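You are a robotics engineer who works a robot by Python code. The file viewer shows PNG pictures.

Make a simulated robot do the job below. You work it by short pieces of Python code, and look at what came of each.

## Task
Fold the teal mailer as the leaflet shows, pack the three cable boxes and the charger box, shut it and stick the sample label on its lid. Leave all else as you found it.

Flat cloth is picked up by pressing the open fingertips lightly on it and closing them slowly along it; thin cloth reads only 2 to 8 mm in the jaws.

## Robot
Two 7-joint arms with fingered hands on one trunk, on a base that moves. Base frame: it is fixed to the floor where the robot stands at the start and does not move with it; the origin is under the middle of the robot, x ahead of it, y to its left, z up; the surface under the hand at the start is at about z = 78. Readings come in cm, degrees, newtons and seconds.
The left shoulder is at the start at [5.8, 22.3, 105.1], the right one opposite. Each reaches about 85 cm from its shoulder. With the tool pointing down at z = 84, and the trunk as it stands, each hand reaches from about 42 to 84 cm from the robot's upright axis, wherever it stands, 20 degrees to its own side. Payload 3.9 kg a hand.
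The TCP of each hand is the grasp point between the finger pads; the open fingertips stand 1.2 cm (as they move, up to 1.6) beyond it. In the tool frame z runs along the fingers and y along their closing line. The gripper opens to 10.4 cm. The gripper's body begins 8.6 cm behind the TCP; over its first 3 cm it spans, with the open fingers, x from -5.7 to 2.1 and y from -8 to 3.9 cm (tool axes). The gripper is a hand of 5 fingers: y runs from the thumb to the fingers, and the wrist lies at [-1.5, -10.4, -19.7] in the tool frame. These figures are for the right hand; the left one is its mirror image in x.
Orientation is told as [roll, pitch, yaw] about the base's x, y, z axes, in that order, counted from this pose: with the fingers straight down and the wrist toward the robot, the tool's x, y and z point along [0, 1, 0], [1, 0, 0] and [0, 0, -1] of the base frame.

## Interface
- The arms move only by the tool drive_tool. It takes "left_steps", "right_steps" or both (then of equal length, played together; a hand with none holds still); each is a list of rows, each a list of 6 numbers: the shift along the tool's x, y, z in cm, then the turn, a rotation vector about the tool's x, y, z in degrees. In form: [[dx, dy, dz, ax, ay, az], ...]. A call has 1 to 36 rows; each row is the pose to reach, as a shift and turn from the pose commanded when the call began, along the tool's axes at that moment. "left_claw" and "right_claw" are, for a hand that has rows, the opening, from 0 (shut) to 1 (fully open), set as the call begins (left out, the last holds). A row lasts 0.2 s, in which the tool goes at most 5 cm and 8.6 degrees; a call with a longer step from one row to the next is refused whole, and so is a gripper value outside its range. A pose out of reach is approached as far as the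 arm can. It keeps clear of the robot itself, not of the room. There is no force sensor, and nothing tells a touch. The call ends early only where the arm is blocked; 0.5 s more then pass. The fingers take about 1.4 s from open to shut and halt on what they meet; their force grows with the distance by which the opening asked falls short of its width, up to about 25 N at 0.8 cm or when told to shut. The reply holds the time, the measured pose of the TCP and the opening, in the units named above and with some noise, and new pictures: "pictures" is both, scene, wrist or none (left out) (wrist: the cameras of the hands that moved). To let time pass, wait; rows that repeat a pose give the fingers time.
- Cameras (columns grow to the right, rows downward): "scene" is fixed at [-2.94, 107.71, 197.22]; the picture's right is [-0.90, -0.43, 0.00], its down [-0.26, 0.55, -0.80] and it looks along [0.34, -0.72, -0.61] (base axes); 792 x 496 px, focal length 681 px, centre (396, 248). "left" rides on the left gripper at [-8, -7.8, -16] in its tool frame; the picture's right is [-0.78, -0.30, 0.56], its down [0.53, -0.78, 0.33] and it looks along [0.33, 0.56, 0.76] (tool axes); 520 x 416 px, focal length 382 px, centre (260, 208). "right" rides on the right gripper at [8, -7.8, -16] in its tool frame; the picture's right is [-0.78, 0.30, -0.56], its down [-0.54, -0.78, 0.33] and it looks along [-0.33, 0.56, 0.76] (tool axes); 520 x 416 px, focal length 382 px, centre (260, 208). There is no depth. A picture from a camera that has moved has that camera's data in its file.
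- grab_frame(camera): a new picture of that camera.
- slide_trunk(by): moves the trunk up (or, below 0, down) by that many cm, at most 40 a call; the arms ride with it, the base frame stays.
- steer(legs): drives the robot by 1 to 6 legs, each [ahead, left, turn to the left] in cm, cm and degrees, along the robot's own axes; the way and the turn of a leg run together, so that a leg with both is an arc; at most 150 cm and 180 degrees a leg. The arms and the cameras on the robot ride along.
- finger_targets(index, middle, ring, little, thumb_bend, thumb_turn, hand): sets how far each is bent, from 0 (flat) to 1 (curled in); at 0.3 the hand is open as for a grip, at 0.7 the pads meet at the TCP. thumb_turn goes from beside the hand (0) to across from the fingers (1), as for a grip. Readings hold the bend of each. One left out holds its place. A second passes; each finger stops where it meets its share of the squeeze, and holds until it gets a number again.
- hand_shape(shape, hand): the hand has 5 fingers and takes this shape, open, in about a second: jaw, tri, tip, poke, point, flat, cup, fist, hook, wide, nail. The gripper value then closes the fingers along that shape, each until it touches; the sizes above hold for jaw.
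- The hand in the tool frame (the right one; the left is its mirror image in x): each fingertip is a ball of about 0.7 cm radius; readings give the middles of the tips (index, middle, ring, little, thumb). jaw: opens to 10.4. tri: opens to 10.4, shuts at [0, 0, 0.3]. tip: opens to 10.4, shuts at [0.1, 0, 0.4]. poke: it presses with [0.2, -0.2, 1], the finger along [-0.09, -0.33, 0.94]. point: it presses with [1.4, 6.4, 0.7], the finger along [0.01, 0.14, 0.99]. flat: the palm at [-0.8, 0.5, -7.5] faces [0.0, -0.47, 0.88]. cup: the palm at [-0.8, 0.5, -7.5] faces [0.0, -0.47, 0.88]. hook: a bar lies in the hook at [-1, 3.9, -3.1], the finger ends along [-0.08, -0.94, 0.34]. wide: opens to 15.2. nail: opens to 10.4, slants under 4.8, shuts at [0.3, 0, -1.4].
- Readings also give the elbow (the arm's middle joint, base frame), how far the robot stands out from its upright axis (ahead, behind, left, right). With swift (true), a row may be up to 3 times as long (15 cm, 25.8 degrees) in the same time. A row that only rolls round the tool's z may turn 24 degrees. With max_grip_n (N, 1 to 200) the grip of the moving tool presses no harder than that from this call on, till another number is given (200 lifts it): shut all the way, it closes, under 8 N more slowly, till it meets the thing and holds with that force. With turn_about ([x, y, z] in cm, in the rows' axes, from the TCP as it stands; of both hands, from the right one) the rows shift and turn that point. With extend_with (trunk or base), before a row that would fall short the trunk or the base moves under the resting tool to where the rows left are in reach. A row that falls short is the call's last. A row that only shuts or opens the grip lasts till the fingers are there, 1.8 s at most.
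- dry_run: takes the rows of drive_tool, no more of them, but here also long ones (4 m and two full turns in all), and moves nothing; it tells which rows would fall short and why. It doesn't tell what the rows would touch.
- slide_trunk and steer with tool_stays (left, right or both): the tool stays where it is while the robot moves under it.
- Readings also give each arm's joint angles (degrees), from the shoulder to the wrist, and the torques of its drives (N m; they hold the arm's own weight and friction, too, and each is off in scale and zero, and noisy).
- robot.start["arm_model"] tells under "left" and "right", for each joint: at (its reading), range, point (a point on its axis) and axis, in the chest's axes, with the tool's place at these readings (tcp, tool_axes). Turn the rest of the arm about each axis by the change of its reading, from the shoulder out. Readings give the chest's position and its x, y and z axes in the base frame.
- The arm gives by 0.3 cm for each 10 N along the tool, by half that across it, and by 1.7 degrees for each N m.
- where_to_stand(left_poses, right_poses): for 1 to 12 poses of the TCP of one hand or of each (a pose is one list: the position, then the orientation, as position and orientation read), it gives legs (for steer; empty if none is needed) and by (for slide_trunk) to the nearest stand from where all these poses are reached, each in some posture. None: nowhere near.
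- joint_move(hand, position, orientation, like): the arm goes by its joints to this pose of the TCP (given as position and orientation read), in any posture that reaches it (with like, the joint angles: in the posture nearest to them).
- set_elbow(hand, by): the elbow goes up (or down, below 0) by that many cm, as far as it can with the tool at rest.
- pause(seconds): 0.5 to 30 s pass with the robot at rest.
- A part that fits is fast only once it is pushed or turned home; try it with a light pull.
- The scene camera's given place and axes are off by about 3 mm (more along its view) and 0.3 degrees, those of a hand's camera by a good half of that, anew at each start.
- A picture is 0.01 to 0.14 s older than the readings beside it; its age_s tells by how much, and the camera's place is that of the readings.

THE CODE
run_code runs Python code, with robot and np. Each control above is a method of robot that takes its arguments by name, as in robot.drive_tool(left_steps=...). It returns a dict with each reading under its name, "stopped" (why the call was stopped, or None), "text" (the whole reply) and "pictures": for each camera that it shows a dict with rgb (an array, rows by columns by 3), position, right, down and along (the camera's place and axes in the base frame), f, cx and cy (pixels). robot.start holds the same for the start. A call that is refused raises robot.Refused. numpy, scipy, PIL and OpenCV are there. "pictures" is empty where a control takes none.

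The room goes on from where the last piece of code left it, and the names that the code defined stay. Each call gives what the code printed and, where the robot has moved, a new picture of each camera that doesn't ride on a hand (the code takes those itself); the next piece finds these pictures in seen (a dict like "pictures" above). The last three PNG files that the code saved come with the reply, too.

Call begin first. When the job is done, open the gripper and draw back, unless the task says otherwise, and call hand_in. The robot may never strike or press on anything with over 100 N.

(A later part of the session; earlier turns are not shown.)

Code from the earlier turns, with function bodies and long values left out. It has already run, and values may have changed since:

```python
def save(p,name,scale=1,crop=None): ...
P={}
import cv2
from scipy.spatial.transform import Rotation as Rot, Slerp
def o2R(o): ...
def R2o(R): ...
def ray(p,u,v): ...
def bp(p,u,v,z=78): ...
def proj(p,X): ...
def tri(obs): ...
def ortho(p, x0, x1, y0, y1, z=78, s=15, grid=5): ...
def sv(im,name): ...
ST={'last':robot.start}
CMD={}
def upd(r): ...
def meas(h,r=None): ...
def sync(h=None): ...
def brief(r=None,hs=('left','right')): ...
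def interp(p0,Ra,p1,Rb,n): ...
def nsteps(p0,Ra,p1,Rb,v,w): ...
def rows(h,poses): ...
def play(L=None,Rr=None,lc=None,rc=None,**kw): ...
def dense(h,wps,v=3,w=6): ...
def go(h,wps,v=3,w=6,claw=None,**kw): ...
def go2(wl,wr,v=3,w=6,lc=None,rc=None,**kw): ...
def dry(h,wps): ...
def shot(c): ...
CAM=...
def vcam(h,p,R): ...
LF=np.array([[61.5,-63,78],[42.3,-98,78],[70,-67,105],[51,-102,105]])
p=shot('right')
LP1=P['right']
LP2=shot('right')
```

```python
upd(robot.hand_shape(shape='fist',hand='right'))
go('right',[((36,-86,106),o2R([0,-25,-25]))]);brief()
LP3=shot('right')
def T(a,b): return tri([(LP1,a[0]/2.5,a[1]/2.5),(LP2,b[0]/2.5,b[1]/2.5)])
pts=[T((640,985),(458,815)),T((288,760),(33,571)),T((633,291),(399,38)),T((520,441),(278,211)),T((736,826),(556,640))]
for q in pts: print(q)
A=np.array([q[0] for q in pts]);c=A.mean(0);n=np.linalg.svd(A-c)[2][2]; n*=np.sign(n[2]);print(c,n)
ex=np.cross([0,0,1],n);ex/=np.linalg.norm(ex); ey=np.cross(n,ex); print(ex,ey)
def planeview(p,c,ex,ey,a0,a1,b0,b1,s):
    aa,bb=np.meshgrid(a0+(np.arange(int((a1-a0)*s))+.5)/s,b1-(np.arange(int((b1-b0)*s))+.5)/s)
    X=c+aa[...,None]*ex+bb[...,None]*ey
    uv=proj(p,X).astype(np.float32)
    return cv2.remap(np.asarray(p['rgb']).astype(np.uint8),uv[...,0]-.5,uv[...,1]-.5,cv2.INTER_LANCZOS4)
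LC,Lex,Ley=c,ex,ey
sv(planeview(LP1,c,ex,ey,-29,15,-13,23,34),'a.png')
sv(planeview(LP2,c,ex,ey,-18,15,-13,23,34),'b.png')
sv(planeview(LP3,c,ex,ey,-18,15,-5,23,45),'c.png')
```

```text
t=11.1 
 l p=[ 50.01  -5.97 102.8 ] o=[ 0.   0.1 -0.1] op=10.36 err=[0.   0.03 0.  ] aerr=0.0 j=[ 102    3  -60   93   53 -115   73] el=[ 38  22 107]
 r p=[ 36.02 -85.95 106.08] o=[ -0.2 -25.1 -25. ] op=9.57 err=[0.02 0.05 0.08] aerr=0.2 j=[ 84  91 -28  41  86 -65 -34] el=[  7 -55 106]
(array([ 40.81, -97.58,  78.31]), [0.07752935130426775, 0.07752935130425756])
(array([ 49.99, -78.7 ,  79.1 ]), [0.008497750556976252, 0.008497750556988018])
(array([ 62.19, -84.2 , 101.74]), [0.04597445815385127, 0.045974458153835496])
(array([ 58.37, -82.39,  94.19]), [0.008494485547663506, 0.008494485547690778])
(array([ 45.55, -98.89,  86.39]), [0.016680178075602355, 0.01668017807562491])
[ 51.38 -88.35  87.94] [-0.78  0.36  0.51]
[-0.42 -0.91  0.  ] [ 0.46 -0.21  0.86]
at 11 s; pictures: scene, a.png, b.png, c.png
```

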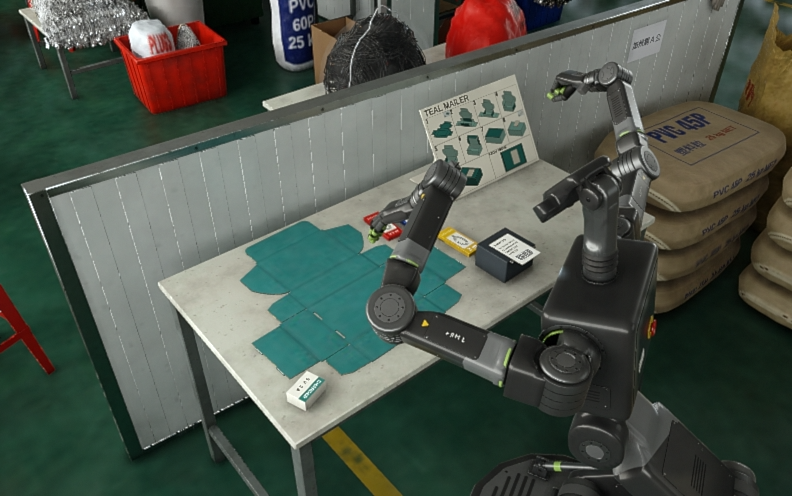

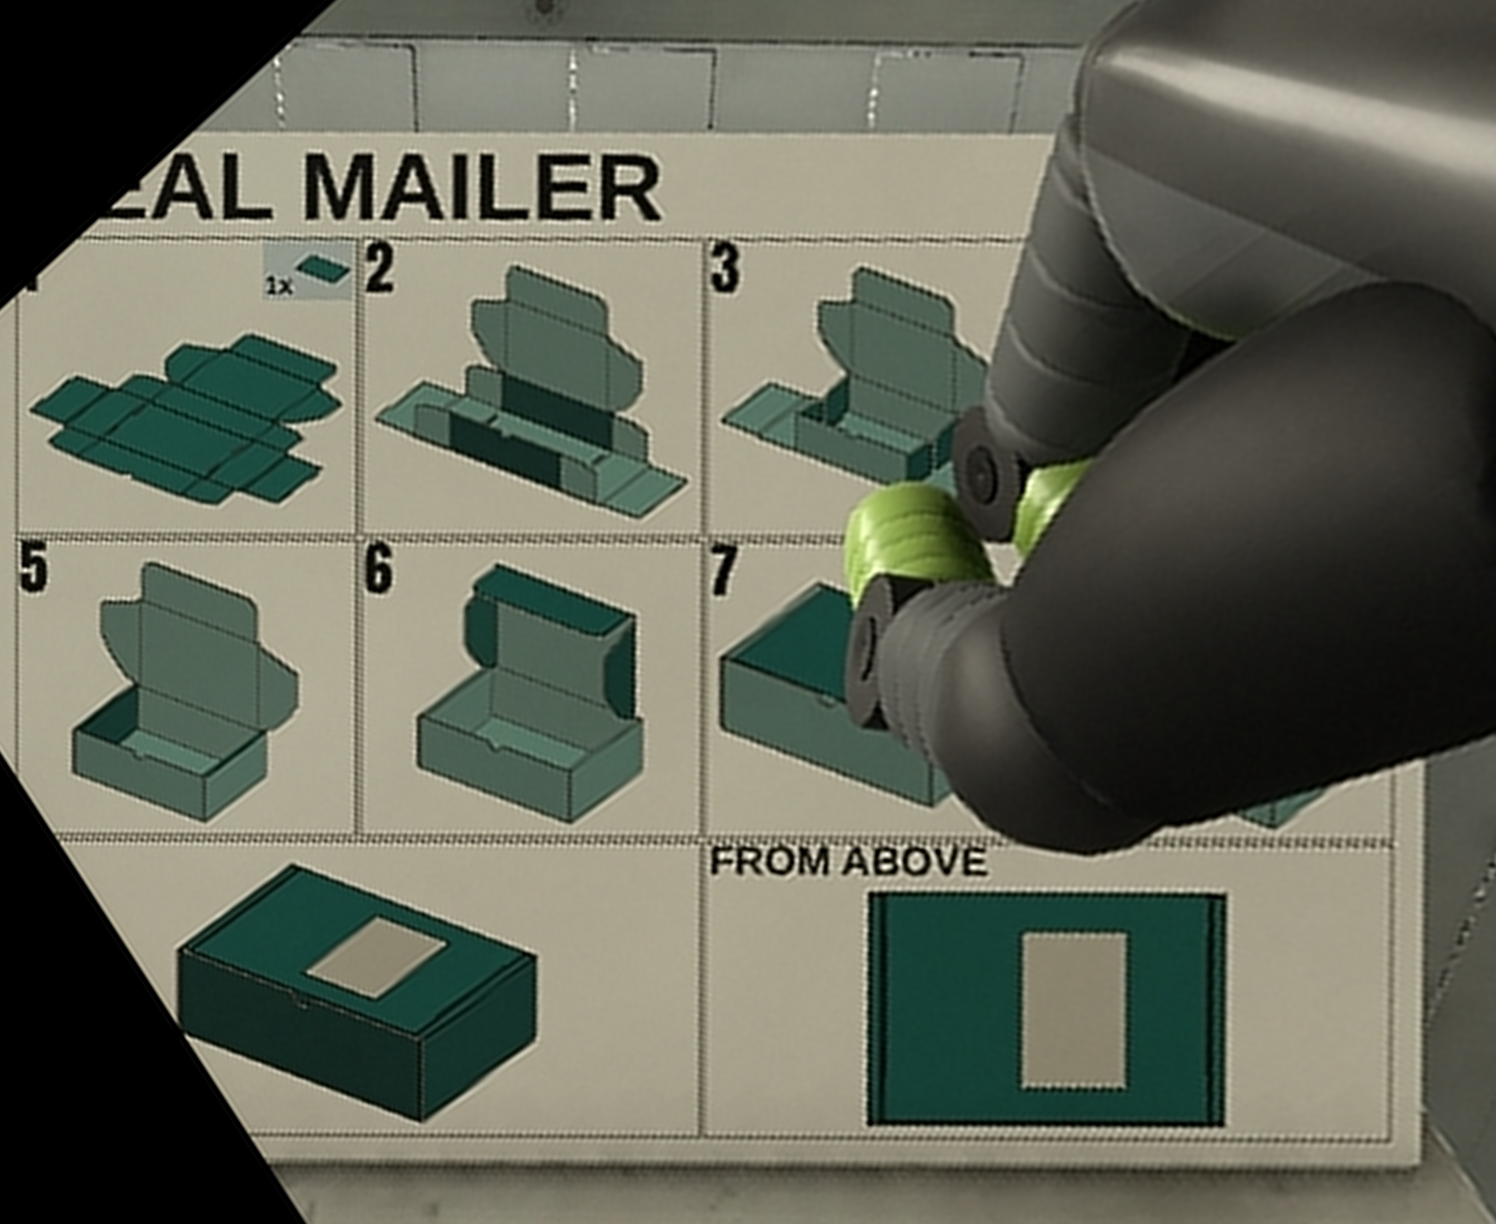

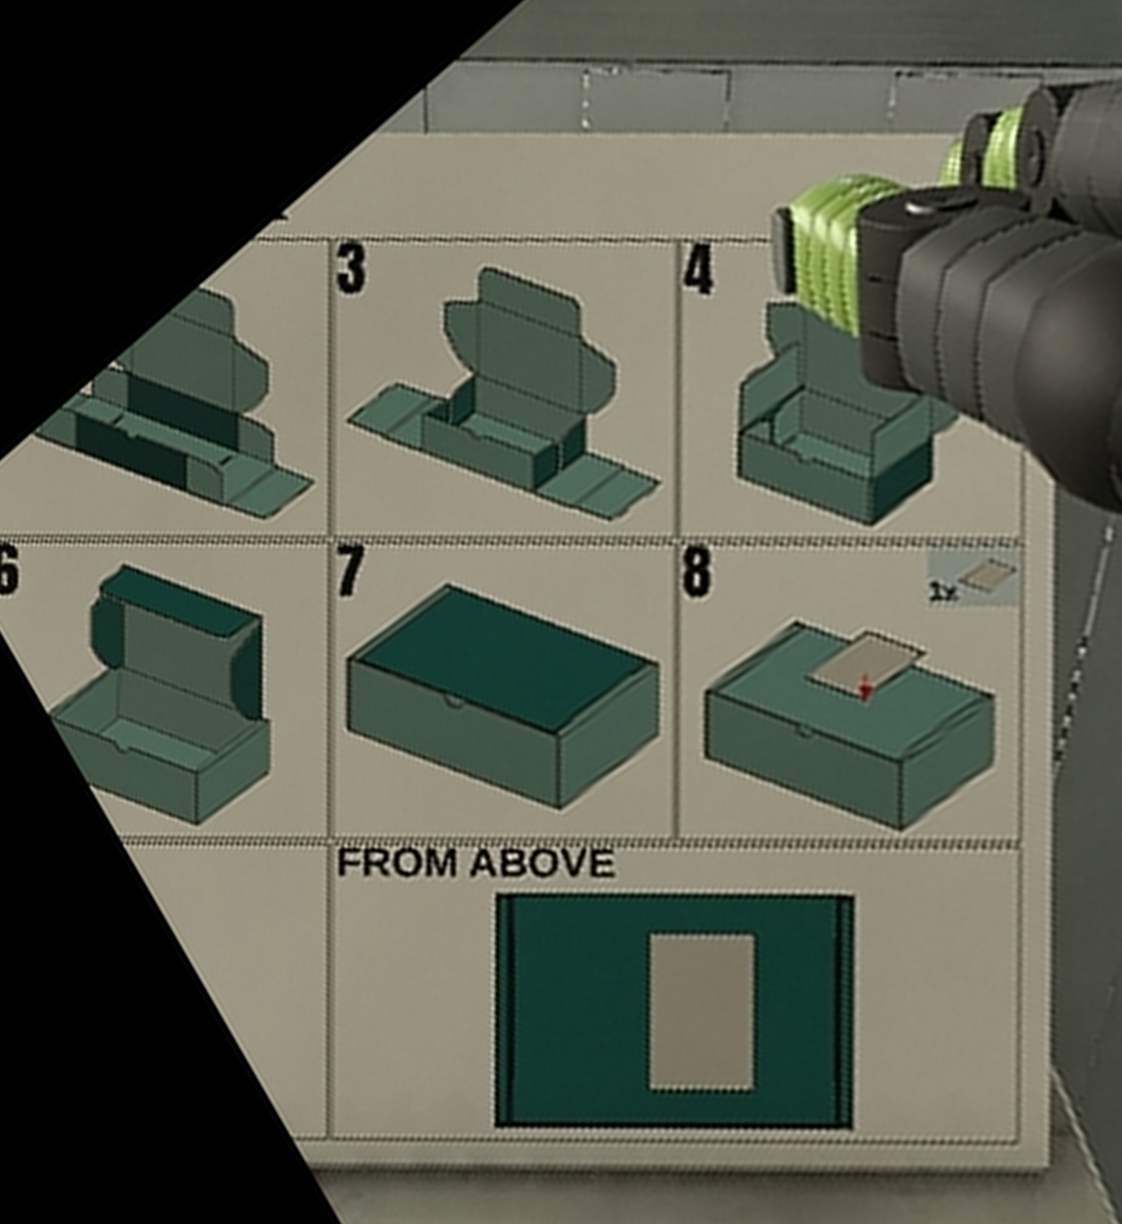

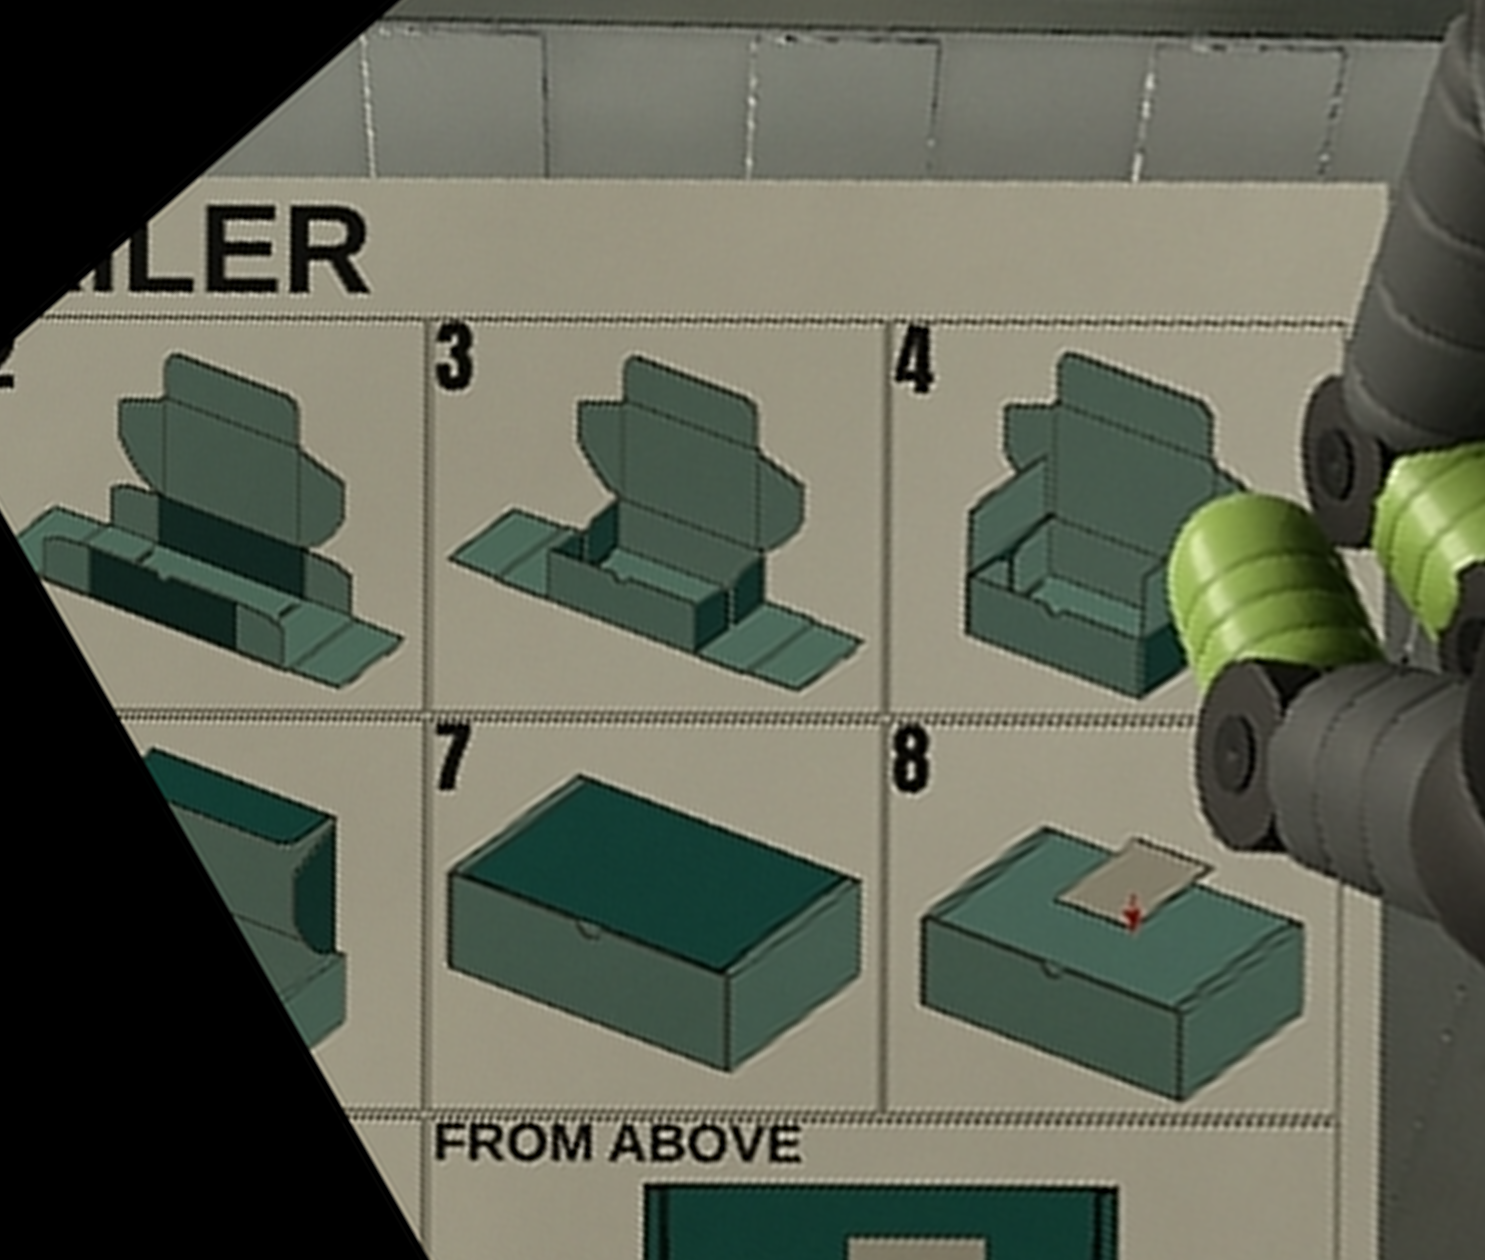

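```python
go('right',[((33,-60,108),o2R([0,-10,-15])),((40,-34,108),o2R([0,0,0]))]);brief()
print(ST['last']['text'])
```

```text
t=15.2 
 l p=[ 49.99  -6.04 102.8 ] o=[ 0.1  0.1 -0.1] op=10.36 err=[-0.02 -0.04  0.  ] aerr=0.1 j=[ 102    2  -60   93   53 -115   73] el=[ 38  22 108]
 r p=[ 40.   -34.03 108.08] o=[-0.1  0.1  0.2] op=9.57 err=[ 0.   -0.03  0.08] aerr=0.2 j=[ 21 118  19 119 108 -71  37] el=[  4 -51 121]
time: 15.2
left_position: [49.99, -6.04, 102.8]
left_orientation: [0.1, 0.1, -0.1]
left_opening: 10.36
left_shape: jaw
left_bend: [0.3, 0.3, 0.3, 0.3, 0.3, 0.97]
left_fingertips: [[-0.59, 5.73, 0.31], [1.17, 5.87, 0.31], [2.78, 6.02, 0.0], [4.3, 5.64, -1.92], [0.02, -5.89, 0.21]]
left_joint angles: [102.1, 2.4, -60.2, 92.7, 53.1, -114.6, 72.7]
left_joint torques: [14.78, 1.15, 6.47, 0.61, -0.68, 0.18, -0.04]
left_elbow: [37.99, 21.88, 107.5]
right_position: [40.0, -34.03, 108.08]
right_orientation: [-0.1, 0.1, 0.2]
right_opening: 9.57
right_shape: fist
right_bend: [1.0, 1.0, 1.0, 1.0, 0.85, 0.84]
right_fingertips: [[0.65, -0.51, -5.82], [-0.96, -0.65, -5.68], [-2.47, -0.94, -6.18], [-3.65, -0.98, -6.7], [1.99, 1.88, -1.87]]
right_joint angles: [21.2, 117.9, 19.1, 119.3, 108.4, -70.7, 36.6]
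right_joint torques: [6.11, 9.35, 4.98, -2.87, -0.68, 0.69, 0.07]
right_elbow: [4.34, -50.97, 120.97]
right joints allow a turn about the tool's z of: [120.0, -150.0]
trunk travel left (down, up): [-17.5, 21.6]
robot x, y, heading: [-0.13, -0.14, 0.1]
stands out: [57.6, 42.4, 28.7, 59.2]
chest position: [1.88, -0.26, 105.59]
chest axes: [[0.9858, 0.0005, -0.1679], [-0.0001, 1.0, 0.0023], [0.1679, -0.0023, 0.9858]]
at 15 s; pictures: scene
```

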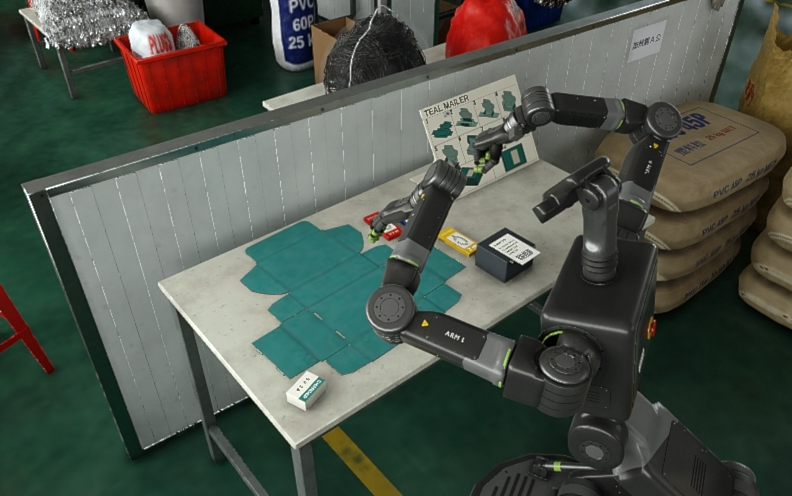

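```python
r=upd(robot.steer(legs=[[0,0,-21.8],[0,15.6,0]]));sync();print(r['text'])
AM=robot.start['arm_model']
def chest(r=None):
    r=r or ST['last']; return np.array(r['chest position']),np.array(r['chest axes']).T
def fk(h,q,ch=None,allp=False):
    m=AM[h];cp,cR=ch or chest()
    R=np.eye(3);t=np.zeros(3);pts=[];axs=[]
    for i in range(7):
        a=np.array(m['axis'][i]);p=np.array(m['point'][i])
        pts.append(cp+cR@(R@p+t));axs.append(cR@R@a)
        Ri=Rot.from_rotvec(a/np.linalg.norm(a)*np.radians(q[i]-m['at'][i])).as_matrix()
        t=t+R@(p-Ri@p);R=R@Ri
    tp=cp+cR@(R@np.array(m['tcp'])+t);TR=cR@R@np.array(m['tool_axes']).T
    return (tp,TR,np.array(pts),np.array(axs)) if allp else (tp,TR)
for h in ['left','right']:
    p,R=fk(h,r[h+'_joint angles']);print(p,R2o(R),meas(h)[0],r[h+'_orientation'])
```

```text
time: 18.2
left_position: [50.03, -9.76, 102.84]
left_orientation: [0.0, 0.2, -21.7]
left_opening: 10.36
left_shape: jaw
left_bend: [0.3, 0.3, 0.3, 0.3, 0.3, 0.97]
left_fingertips: [[-0.59, 5.73, 0.31], [1.17, 5.87, 0.31], [2.78, 6.02, 0.0], [4.3, 5.64, -1.92], [0.02, -5.89, 0.21]]
left_joint angles: [102.1, 2.5, -60.2, 92.9, 53.2, -114.6, 72.7]
left_joint torques: [15.2, 0.36, 5.92, 0.26, -0.72, 0.28, -0.04]
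left_elbow: [49.56, 20.3, 107.24]
right_position: [30.44, -32.13, 108.16]
right_orientation: [-0.2, 0.2, -21.6]
right_opening: 9.57
right_shape: fist
right_bend: [1.0, 1.0, 1.0, 1.0, 0.85, 0.84]
right_fingertips: [[0.65, -0.51, -5.82], [-0.96, -0.65, -5.68], [-2.47, -0.94, -6.18], [-3.65, -0.98, -6.7], [1.99, 1.88, -1.87]]
right_joint angles: [20.9, 118.2, 19.2, 119.2, 108.5, -70.4, 36.6]
right_joint torques: [6.2, 9.1, 4.89, -3.31, -0.73, 0.5, 0.01]
right_elbow: [-9.13, -34.99, 121.1]
trunk travel left (down, up): [-17.5, 21.7]
robot x, y, heading: [5.6, 14.24, -21.6]
stands out: [57.7, 42.4, 28.9, 59.0]
chest position: [7.37, 13.3, 105.74]
chest axes: [[0.9159, -0.3646, -0.168], [0.37, 0.929, 0.001], [0.1557, -0.063, 0.9858]]
[ 49.85  -9.6  102.93] [ -0.06   0.08 -21.74] [ 50.03  -9.76 102.84] [0.0, 0.2, -21.7]
[ 30.24 -31.86 108.36] [ -0.33   0.08 -21.51] [ 30.44 -32.13 108.16] [-0.2, 0.2, -21.6]
at 18 s; pictures: scene
```

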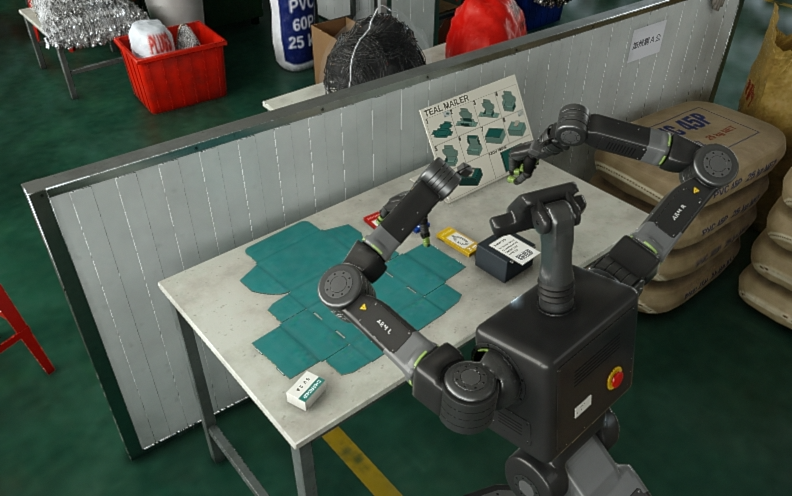

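```python
WO=np.array([61.1,-7.5,78.]);WA=-21.8;WR=Rot.from_euler('z',WA,degrees=True).as_matrix()
def toW(p): return (np.asarray(p,float)-WO)@WR
def toB(p): return np.asarray(p,float)@WR.T+WO
def camW(p):
    q=dict(p);q['position']=toW(p['position'])
    for k in ['right','down','along']: q[k]=WR.T@np.array(p[k])
    return q
def meas(h,r=None):
    r=r or ST['last']; return toW(r[h+'_position']),WR.T@o2R(r[h+'_orientation'])
def chest(r=None):
    r=r or ST['last']; return toW(r['chest position']),WR.T@np.array(r['chest axes']).T
def shot(c):
    r=robot.grab_frame(camera=c);P[c]=camW(r['pictures'][c]);return P[c]
def tips(h,r=None):
    r=r or ST['last'];p,R=meas(h,r);return p+np.array(r[h+'_fingertips'])@R.T
def brief(r=None,hs=('left','right')):
    r=r or ST['last']
    s='t=%.1f '%r['time']+('STOP:%s '%r['stopped'] if r.get('stopped') else '')
    for h in hs:
        p,R=meas(h,r)
        s+='\n %s p=%s o=%s op=%.2f err=%s aerr=%.1f j=%s el=%s'%(h[0],p,np.round(R2o(R),1),r[h+'_opening'],p-CMD[h][0],np.degrees(Rot.from_matrix(CMD[h][1].T@R).magnitude()),np.round(r[h+'_joint angles']).astype(int),np.round(toW(r[h+'_elbow'])).astype(int))
    print(s)
def jmove(h,p,R,like=None):
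    a=dict(hand=h,position=[float(x) for x in toB(p)],orientation=[float(x) for x in R2o(WR@R)])
    if like is not None: a['like']=[float(x) for x in like]
    r=upd(robot.joint_move(**a))
    if r['stopped']: print('STOPPED',r['stopped']);sync(h)
    else: CMD[h]=(np.array(p,float),R)
    return r
OLD={k:camW(P[k]) for k in ['left','scene']}
sync();brief();print(chest())
upd(robot.hand_shape(shape='fist',hand='left'))
go2([((-8,16,28),o2R([0,0,-20]))],[((-8,-16,28),o2R([0,0,20]))]);brief()
A1=shot('left');B1=shot('right')
sv(ortho(A1,-25,45,-40,40,z=0,s=16),'a.png');sv(ortho(B1,-25,45,-40,40,z=0,s=16),'b.png')
```

```text
t=18.2 
 l p=[-9.44 -6.21 24.84] o=[0.  0.2 0.1] op=10.36 err=[0. 0. 0.] aerr=0.0 j=[ 102    2  -60   93   53 -115   73] el=[-21  22  29]
 r p=[-19.32 -34.25  30.16] o=[-0.2  0.2  0.2] op=9.57 err=[0. 0. 0.] aerr=0.0 j=[ 21 118  19 119 108 -70  37] el=[-55 -52  43]
(array([-57.61,  -0.64,  27.74]), array([[ 0.99, -0.  ,  0.17],
       [ 0.  ,  1.  , -0.  ],
       [-0.17,  0.  ,  0.99]]))
t=22.6 
 l p=[-8.01 15.99 28.04] o=[  0.1   0.2 -19.9] op=9.59 err=[-0.01 -0.01  0.04] aerr=0.2 j=[106  44 -58 104  80 -95  38] el=[-29  43  31]
 r p=[ -8.12 -16.22  27.92] o=[-0.  -0.2 19.9] op=9.57 err=[-0.12 -0.22 -0.08] aerr=0.2 j=[-22 139  52 105 110 -55  36] el=[-39 -43  48]
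at 23 s; pictures: scene, a.png, b.png
```

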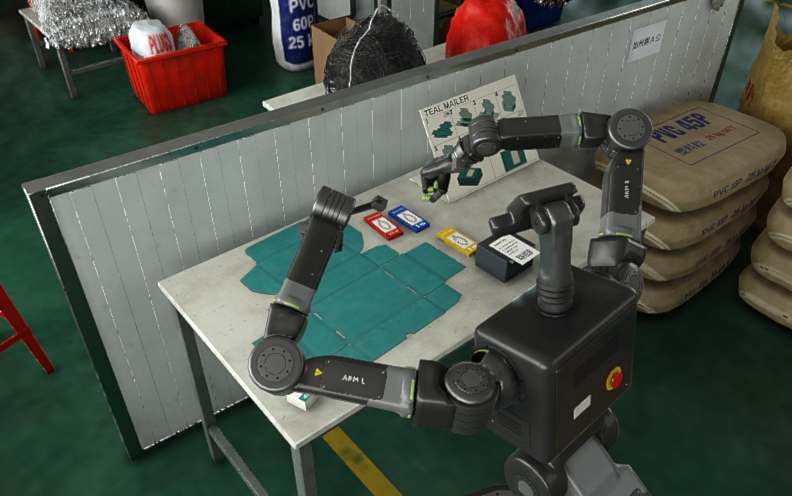

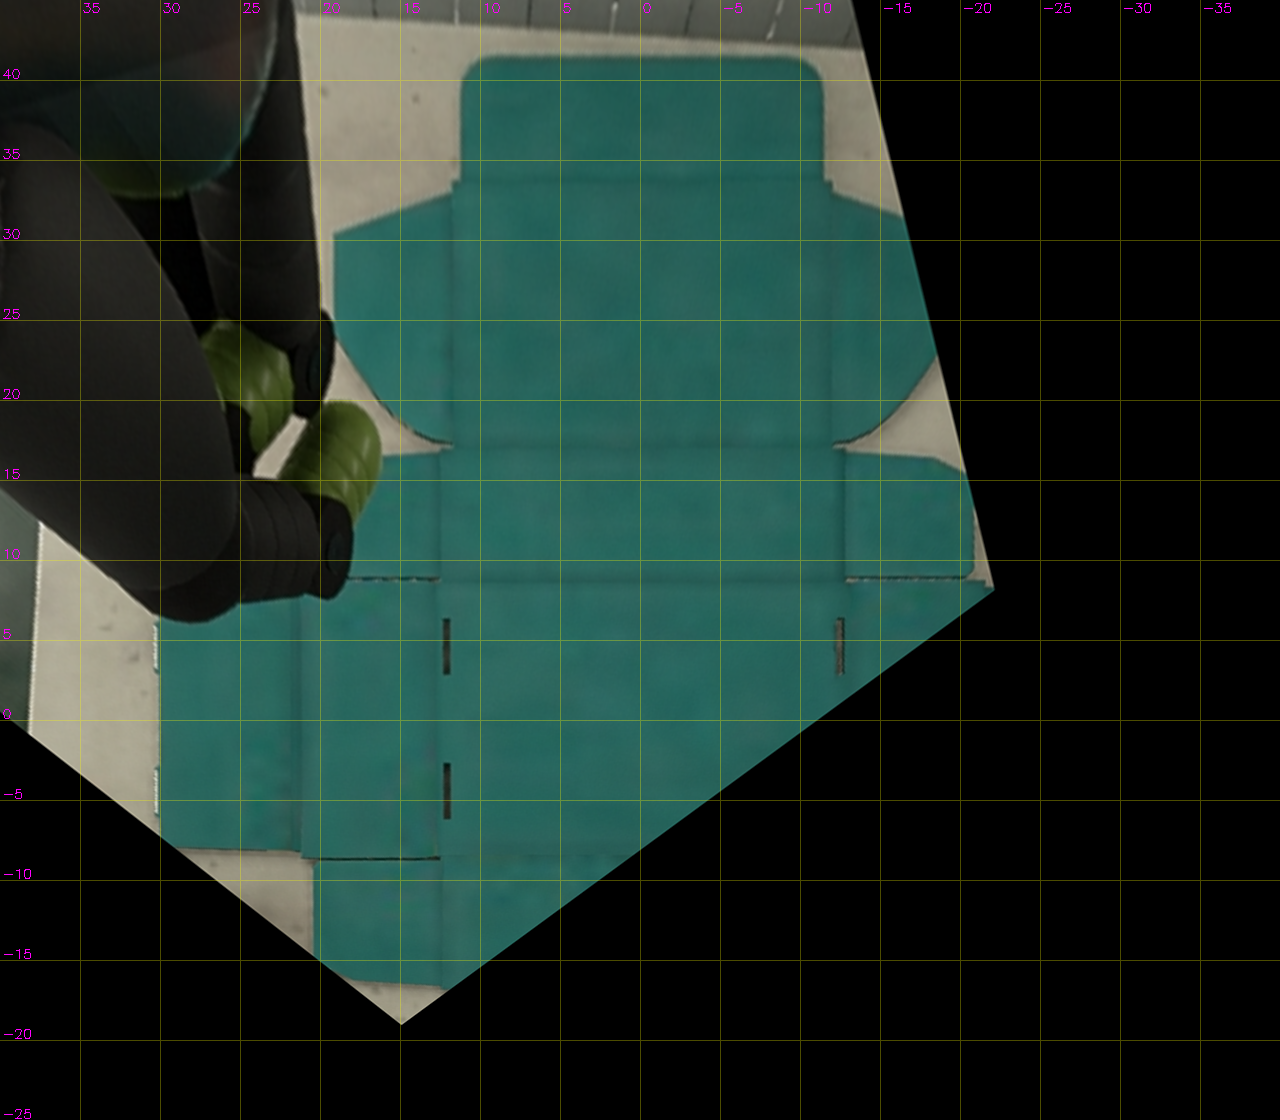

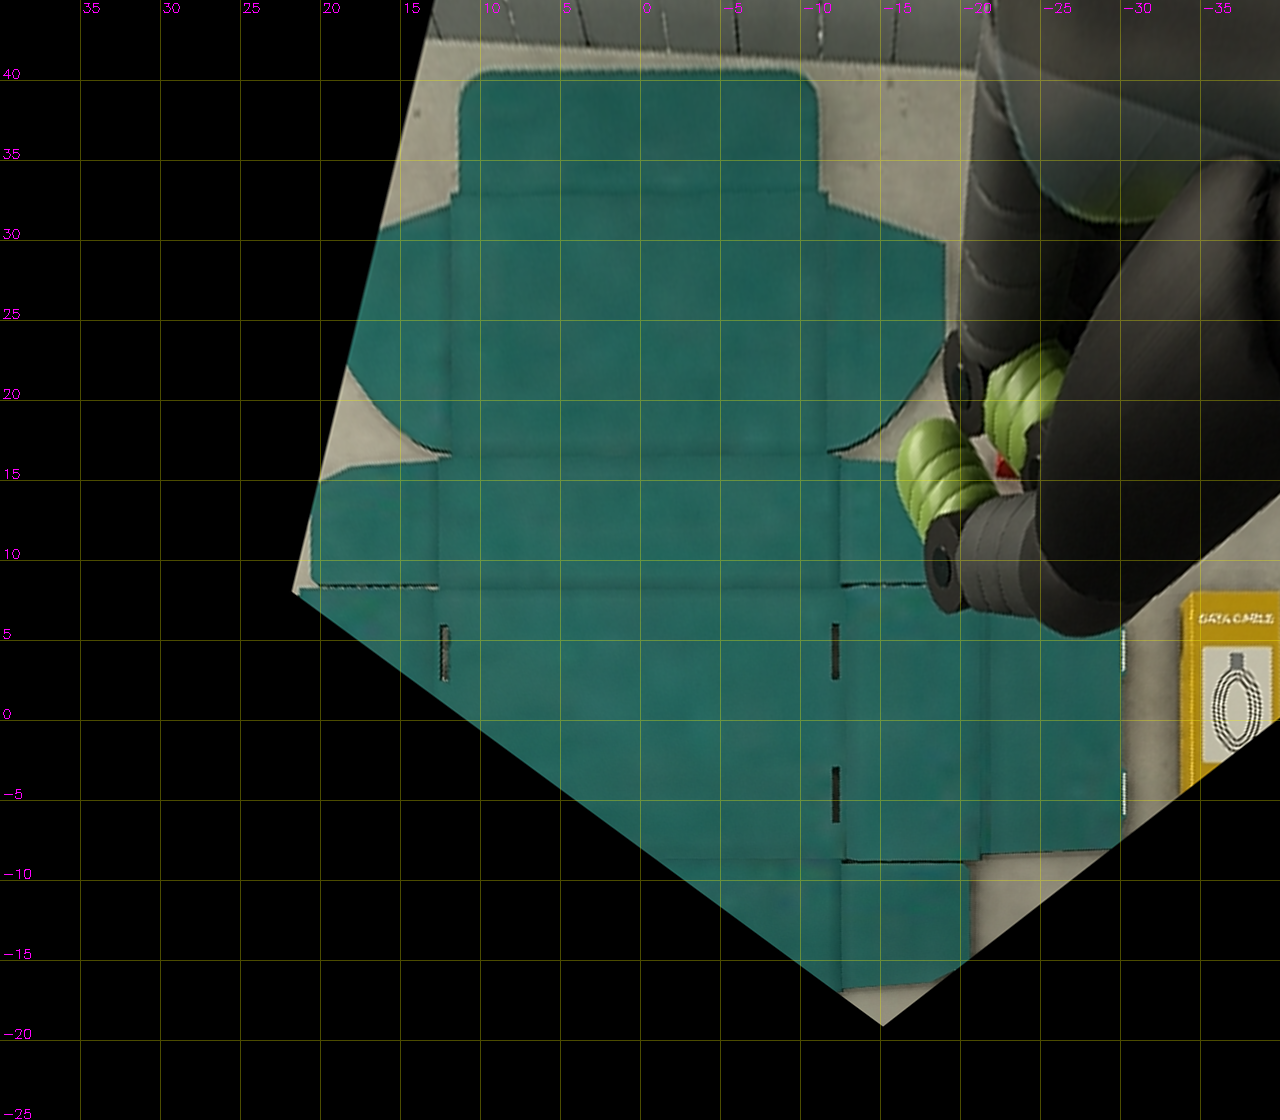

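```python
go2([((-16,14,14),o2R([0,-25,-40]))],[((-16,-14,20),o2R([0,-25,40]))]);brief()
A2=shot('left');B2=shot('right')
save(A2,'a.png',2.5);save(B2,'b.png',2.5)
```

```text
t=24.5 
 l p=[-16.09  13.75  13.95] o=[  0.3 -25.1 -40.2] op=9.59 err=[-0.09 -0.25 -0.05] aerr=0.3 j=[ 69  72 -55 140  56 -45  36] el=[-43  52  22]
 r p=[-15.93 -14.24  19.83] o=[ -0.  -25.1  40.1] op=9.57 err=[ 0.07 -0.24 -0.17] aerr=0.1 j=[-26 113  44 139  62 -28  53] el=[-45 -52  37]
at 24 s; pictures: scene, a.png, b.png
```

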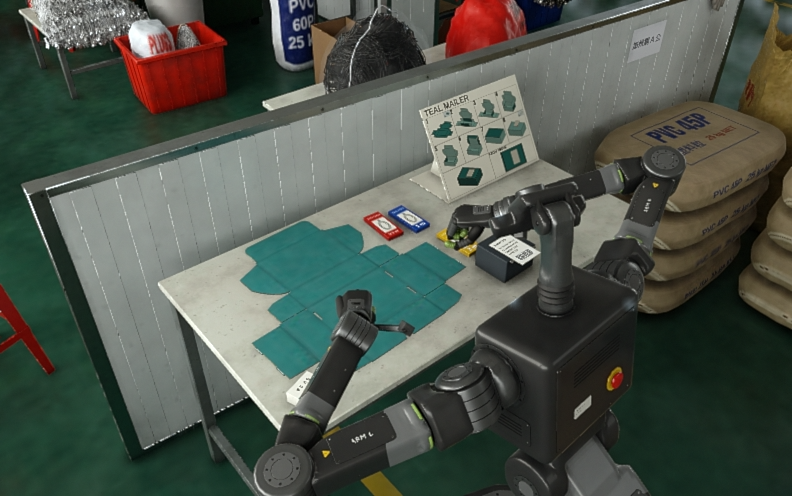

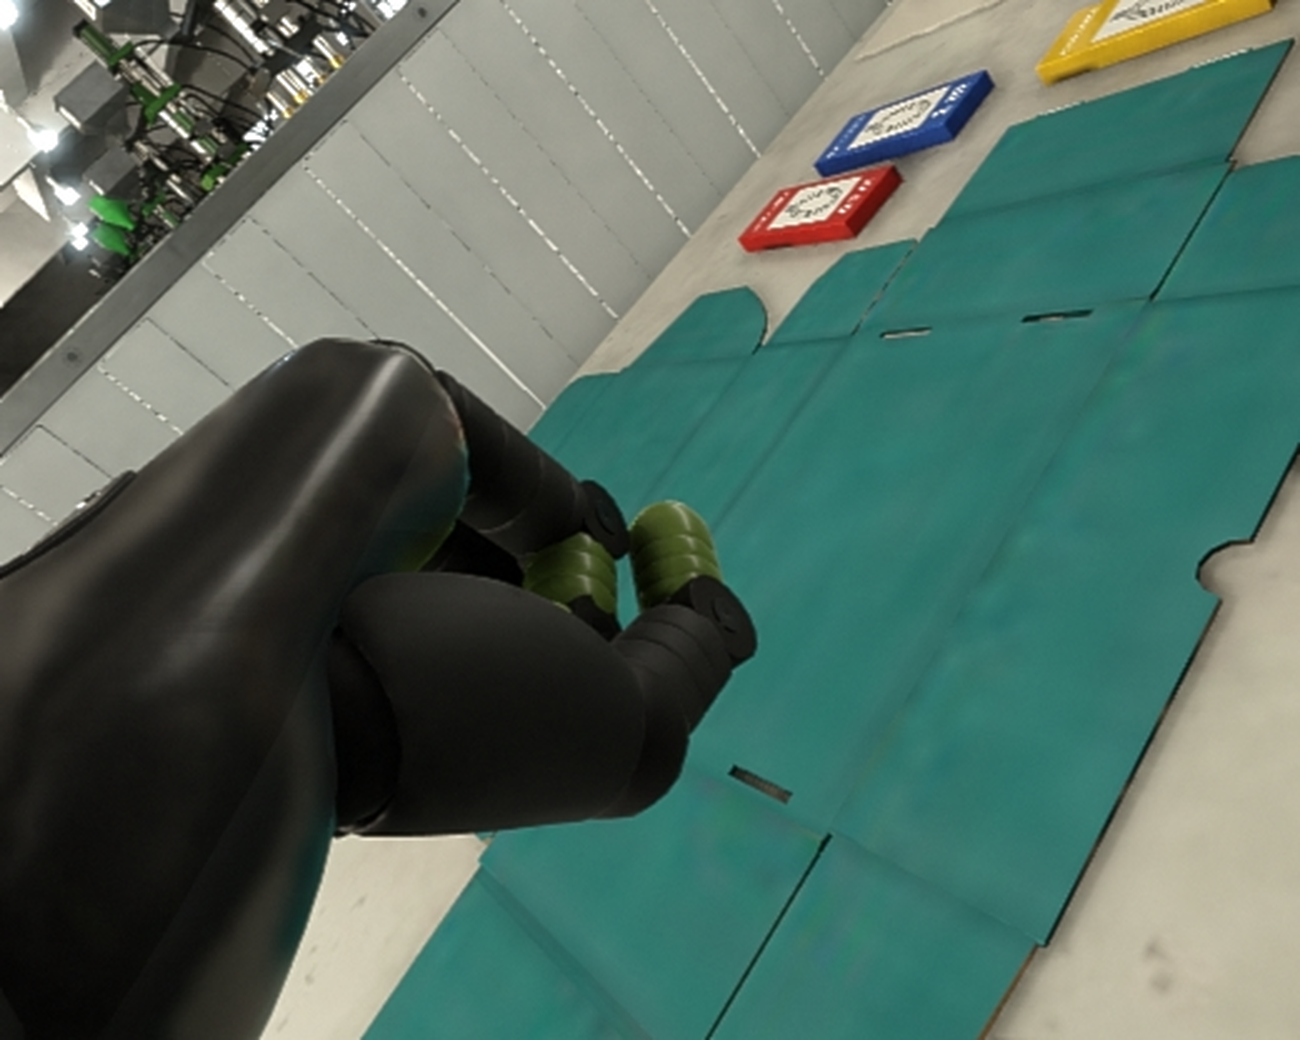

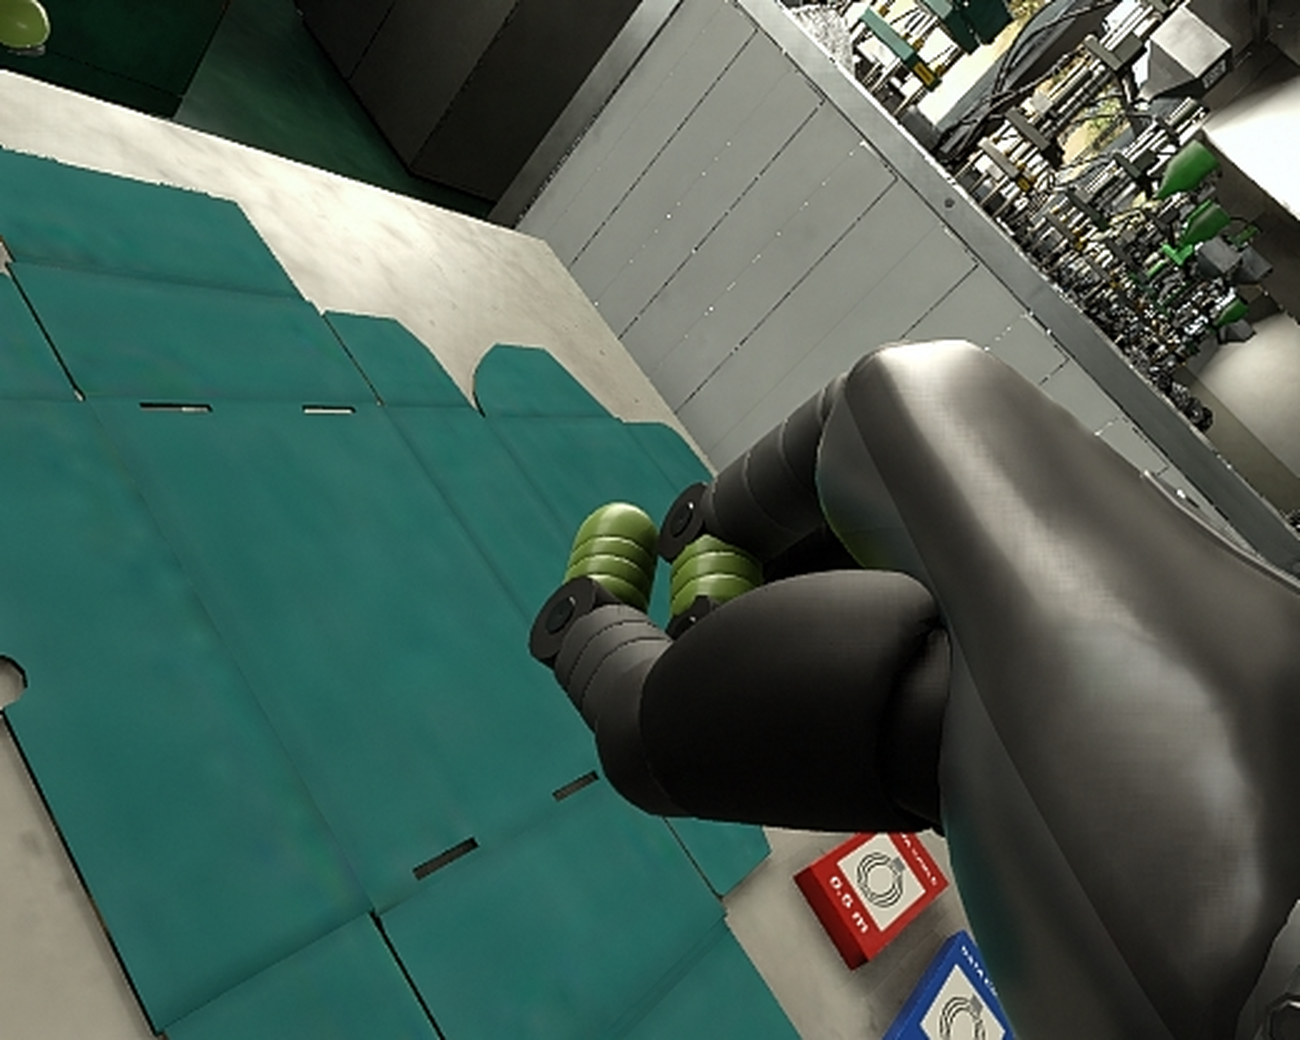

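```python
from scipy.optimize import least_squares
from scipy import ndimage as ndi
S0=shot('scene')
def tealness(p):
    im=np.asarray(p['rgb']).astype(float)
    return ((im[...,1]+im[...,2])/2-im[...,0])/(im.sum(-1)/3+20)
m=[tealness(q) for q in (A1,B1,A2,B2)]
sv((np.clip(np.vstack([np.hstack(m[:2]),np.hstack(m[2:])]),0,1)*255).astype(np.uint8),'a.png')
sv(ortho(A1,-20,20,5,35,z=0.2,s=35,grid=1),'b.png')
sv(ortho(A1,12,44,-5,25,z=0.2,s=35,grid=1),'c.png')
```

```text
at 24 s; pictures: a.png, b.png, c.png
```

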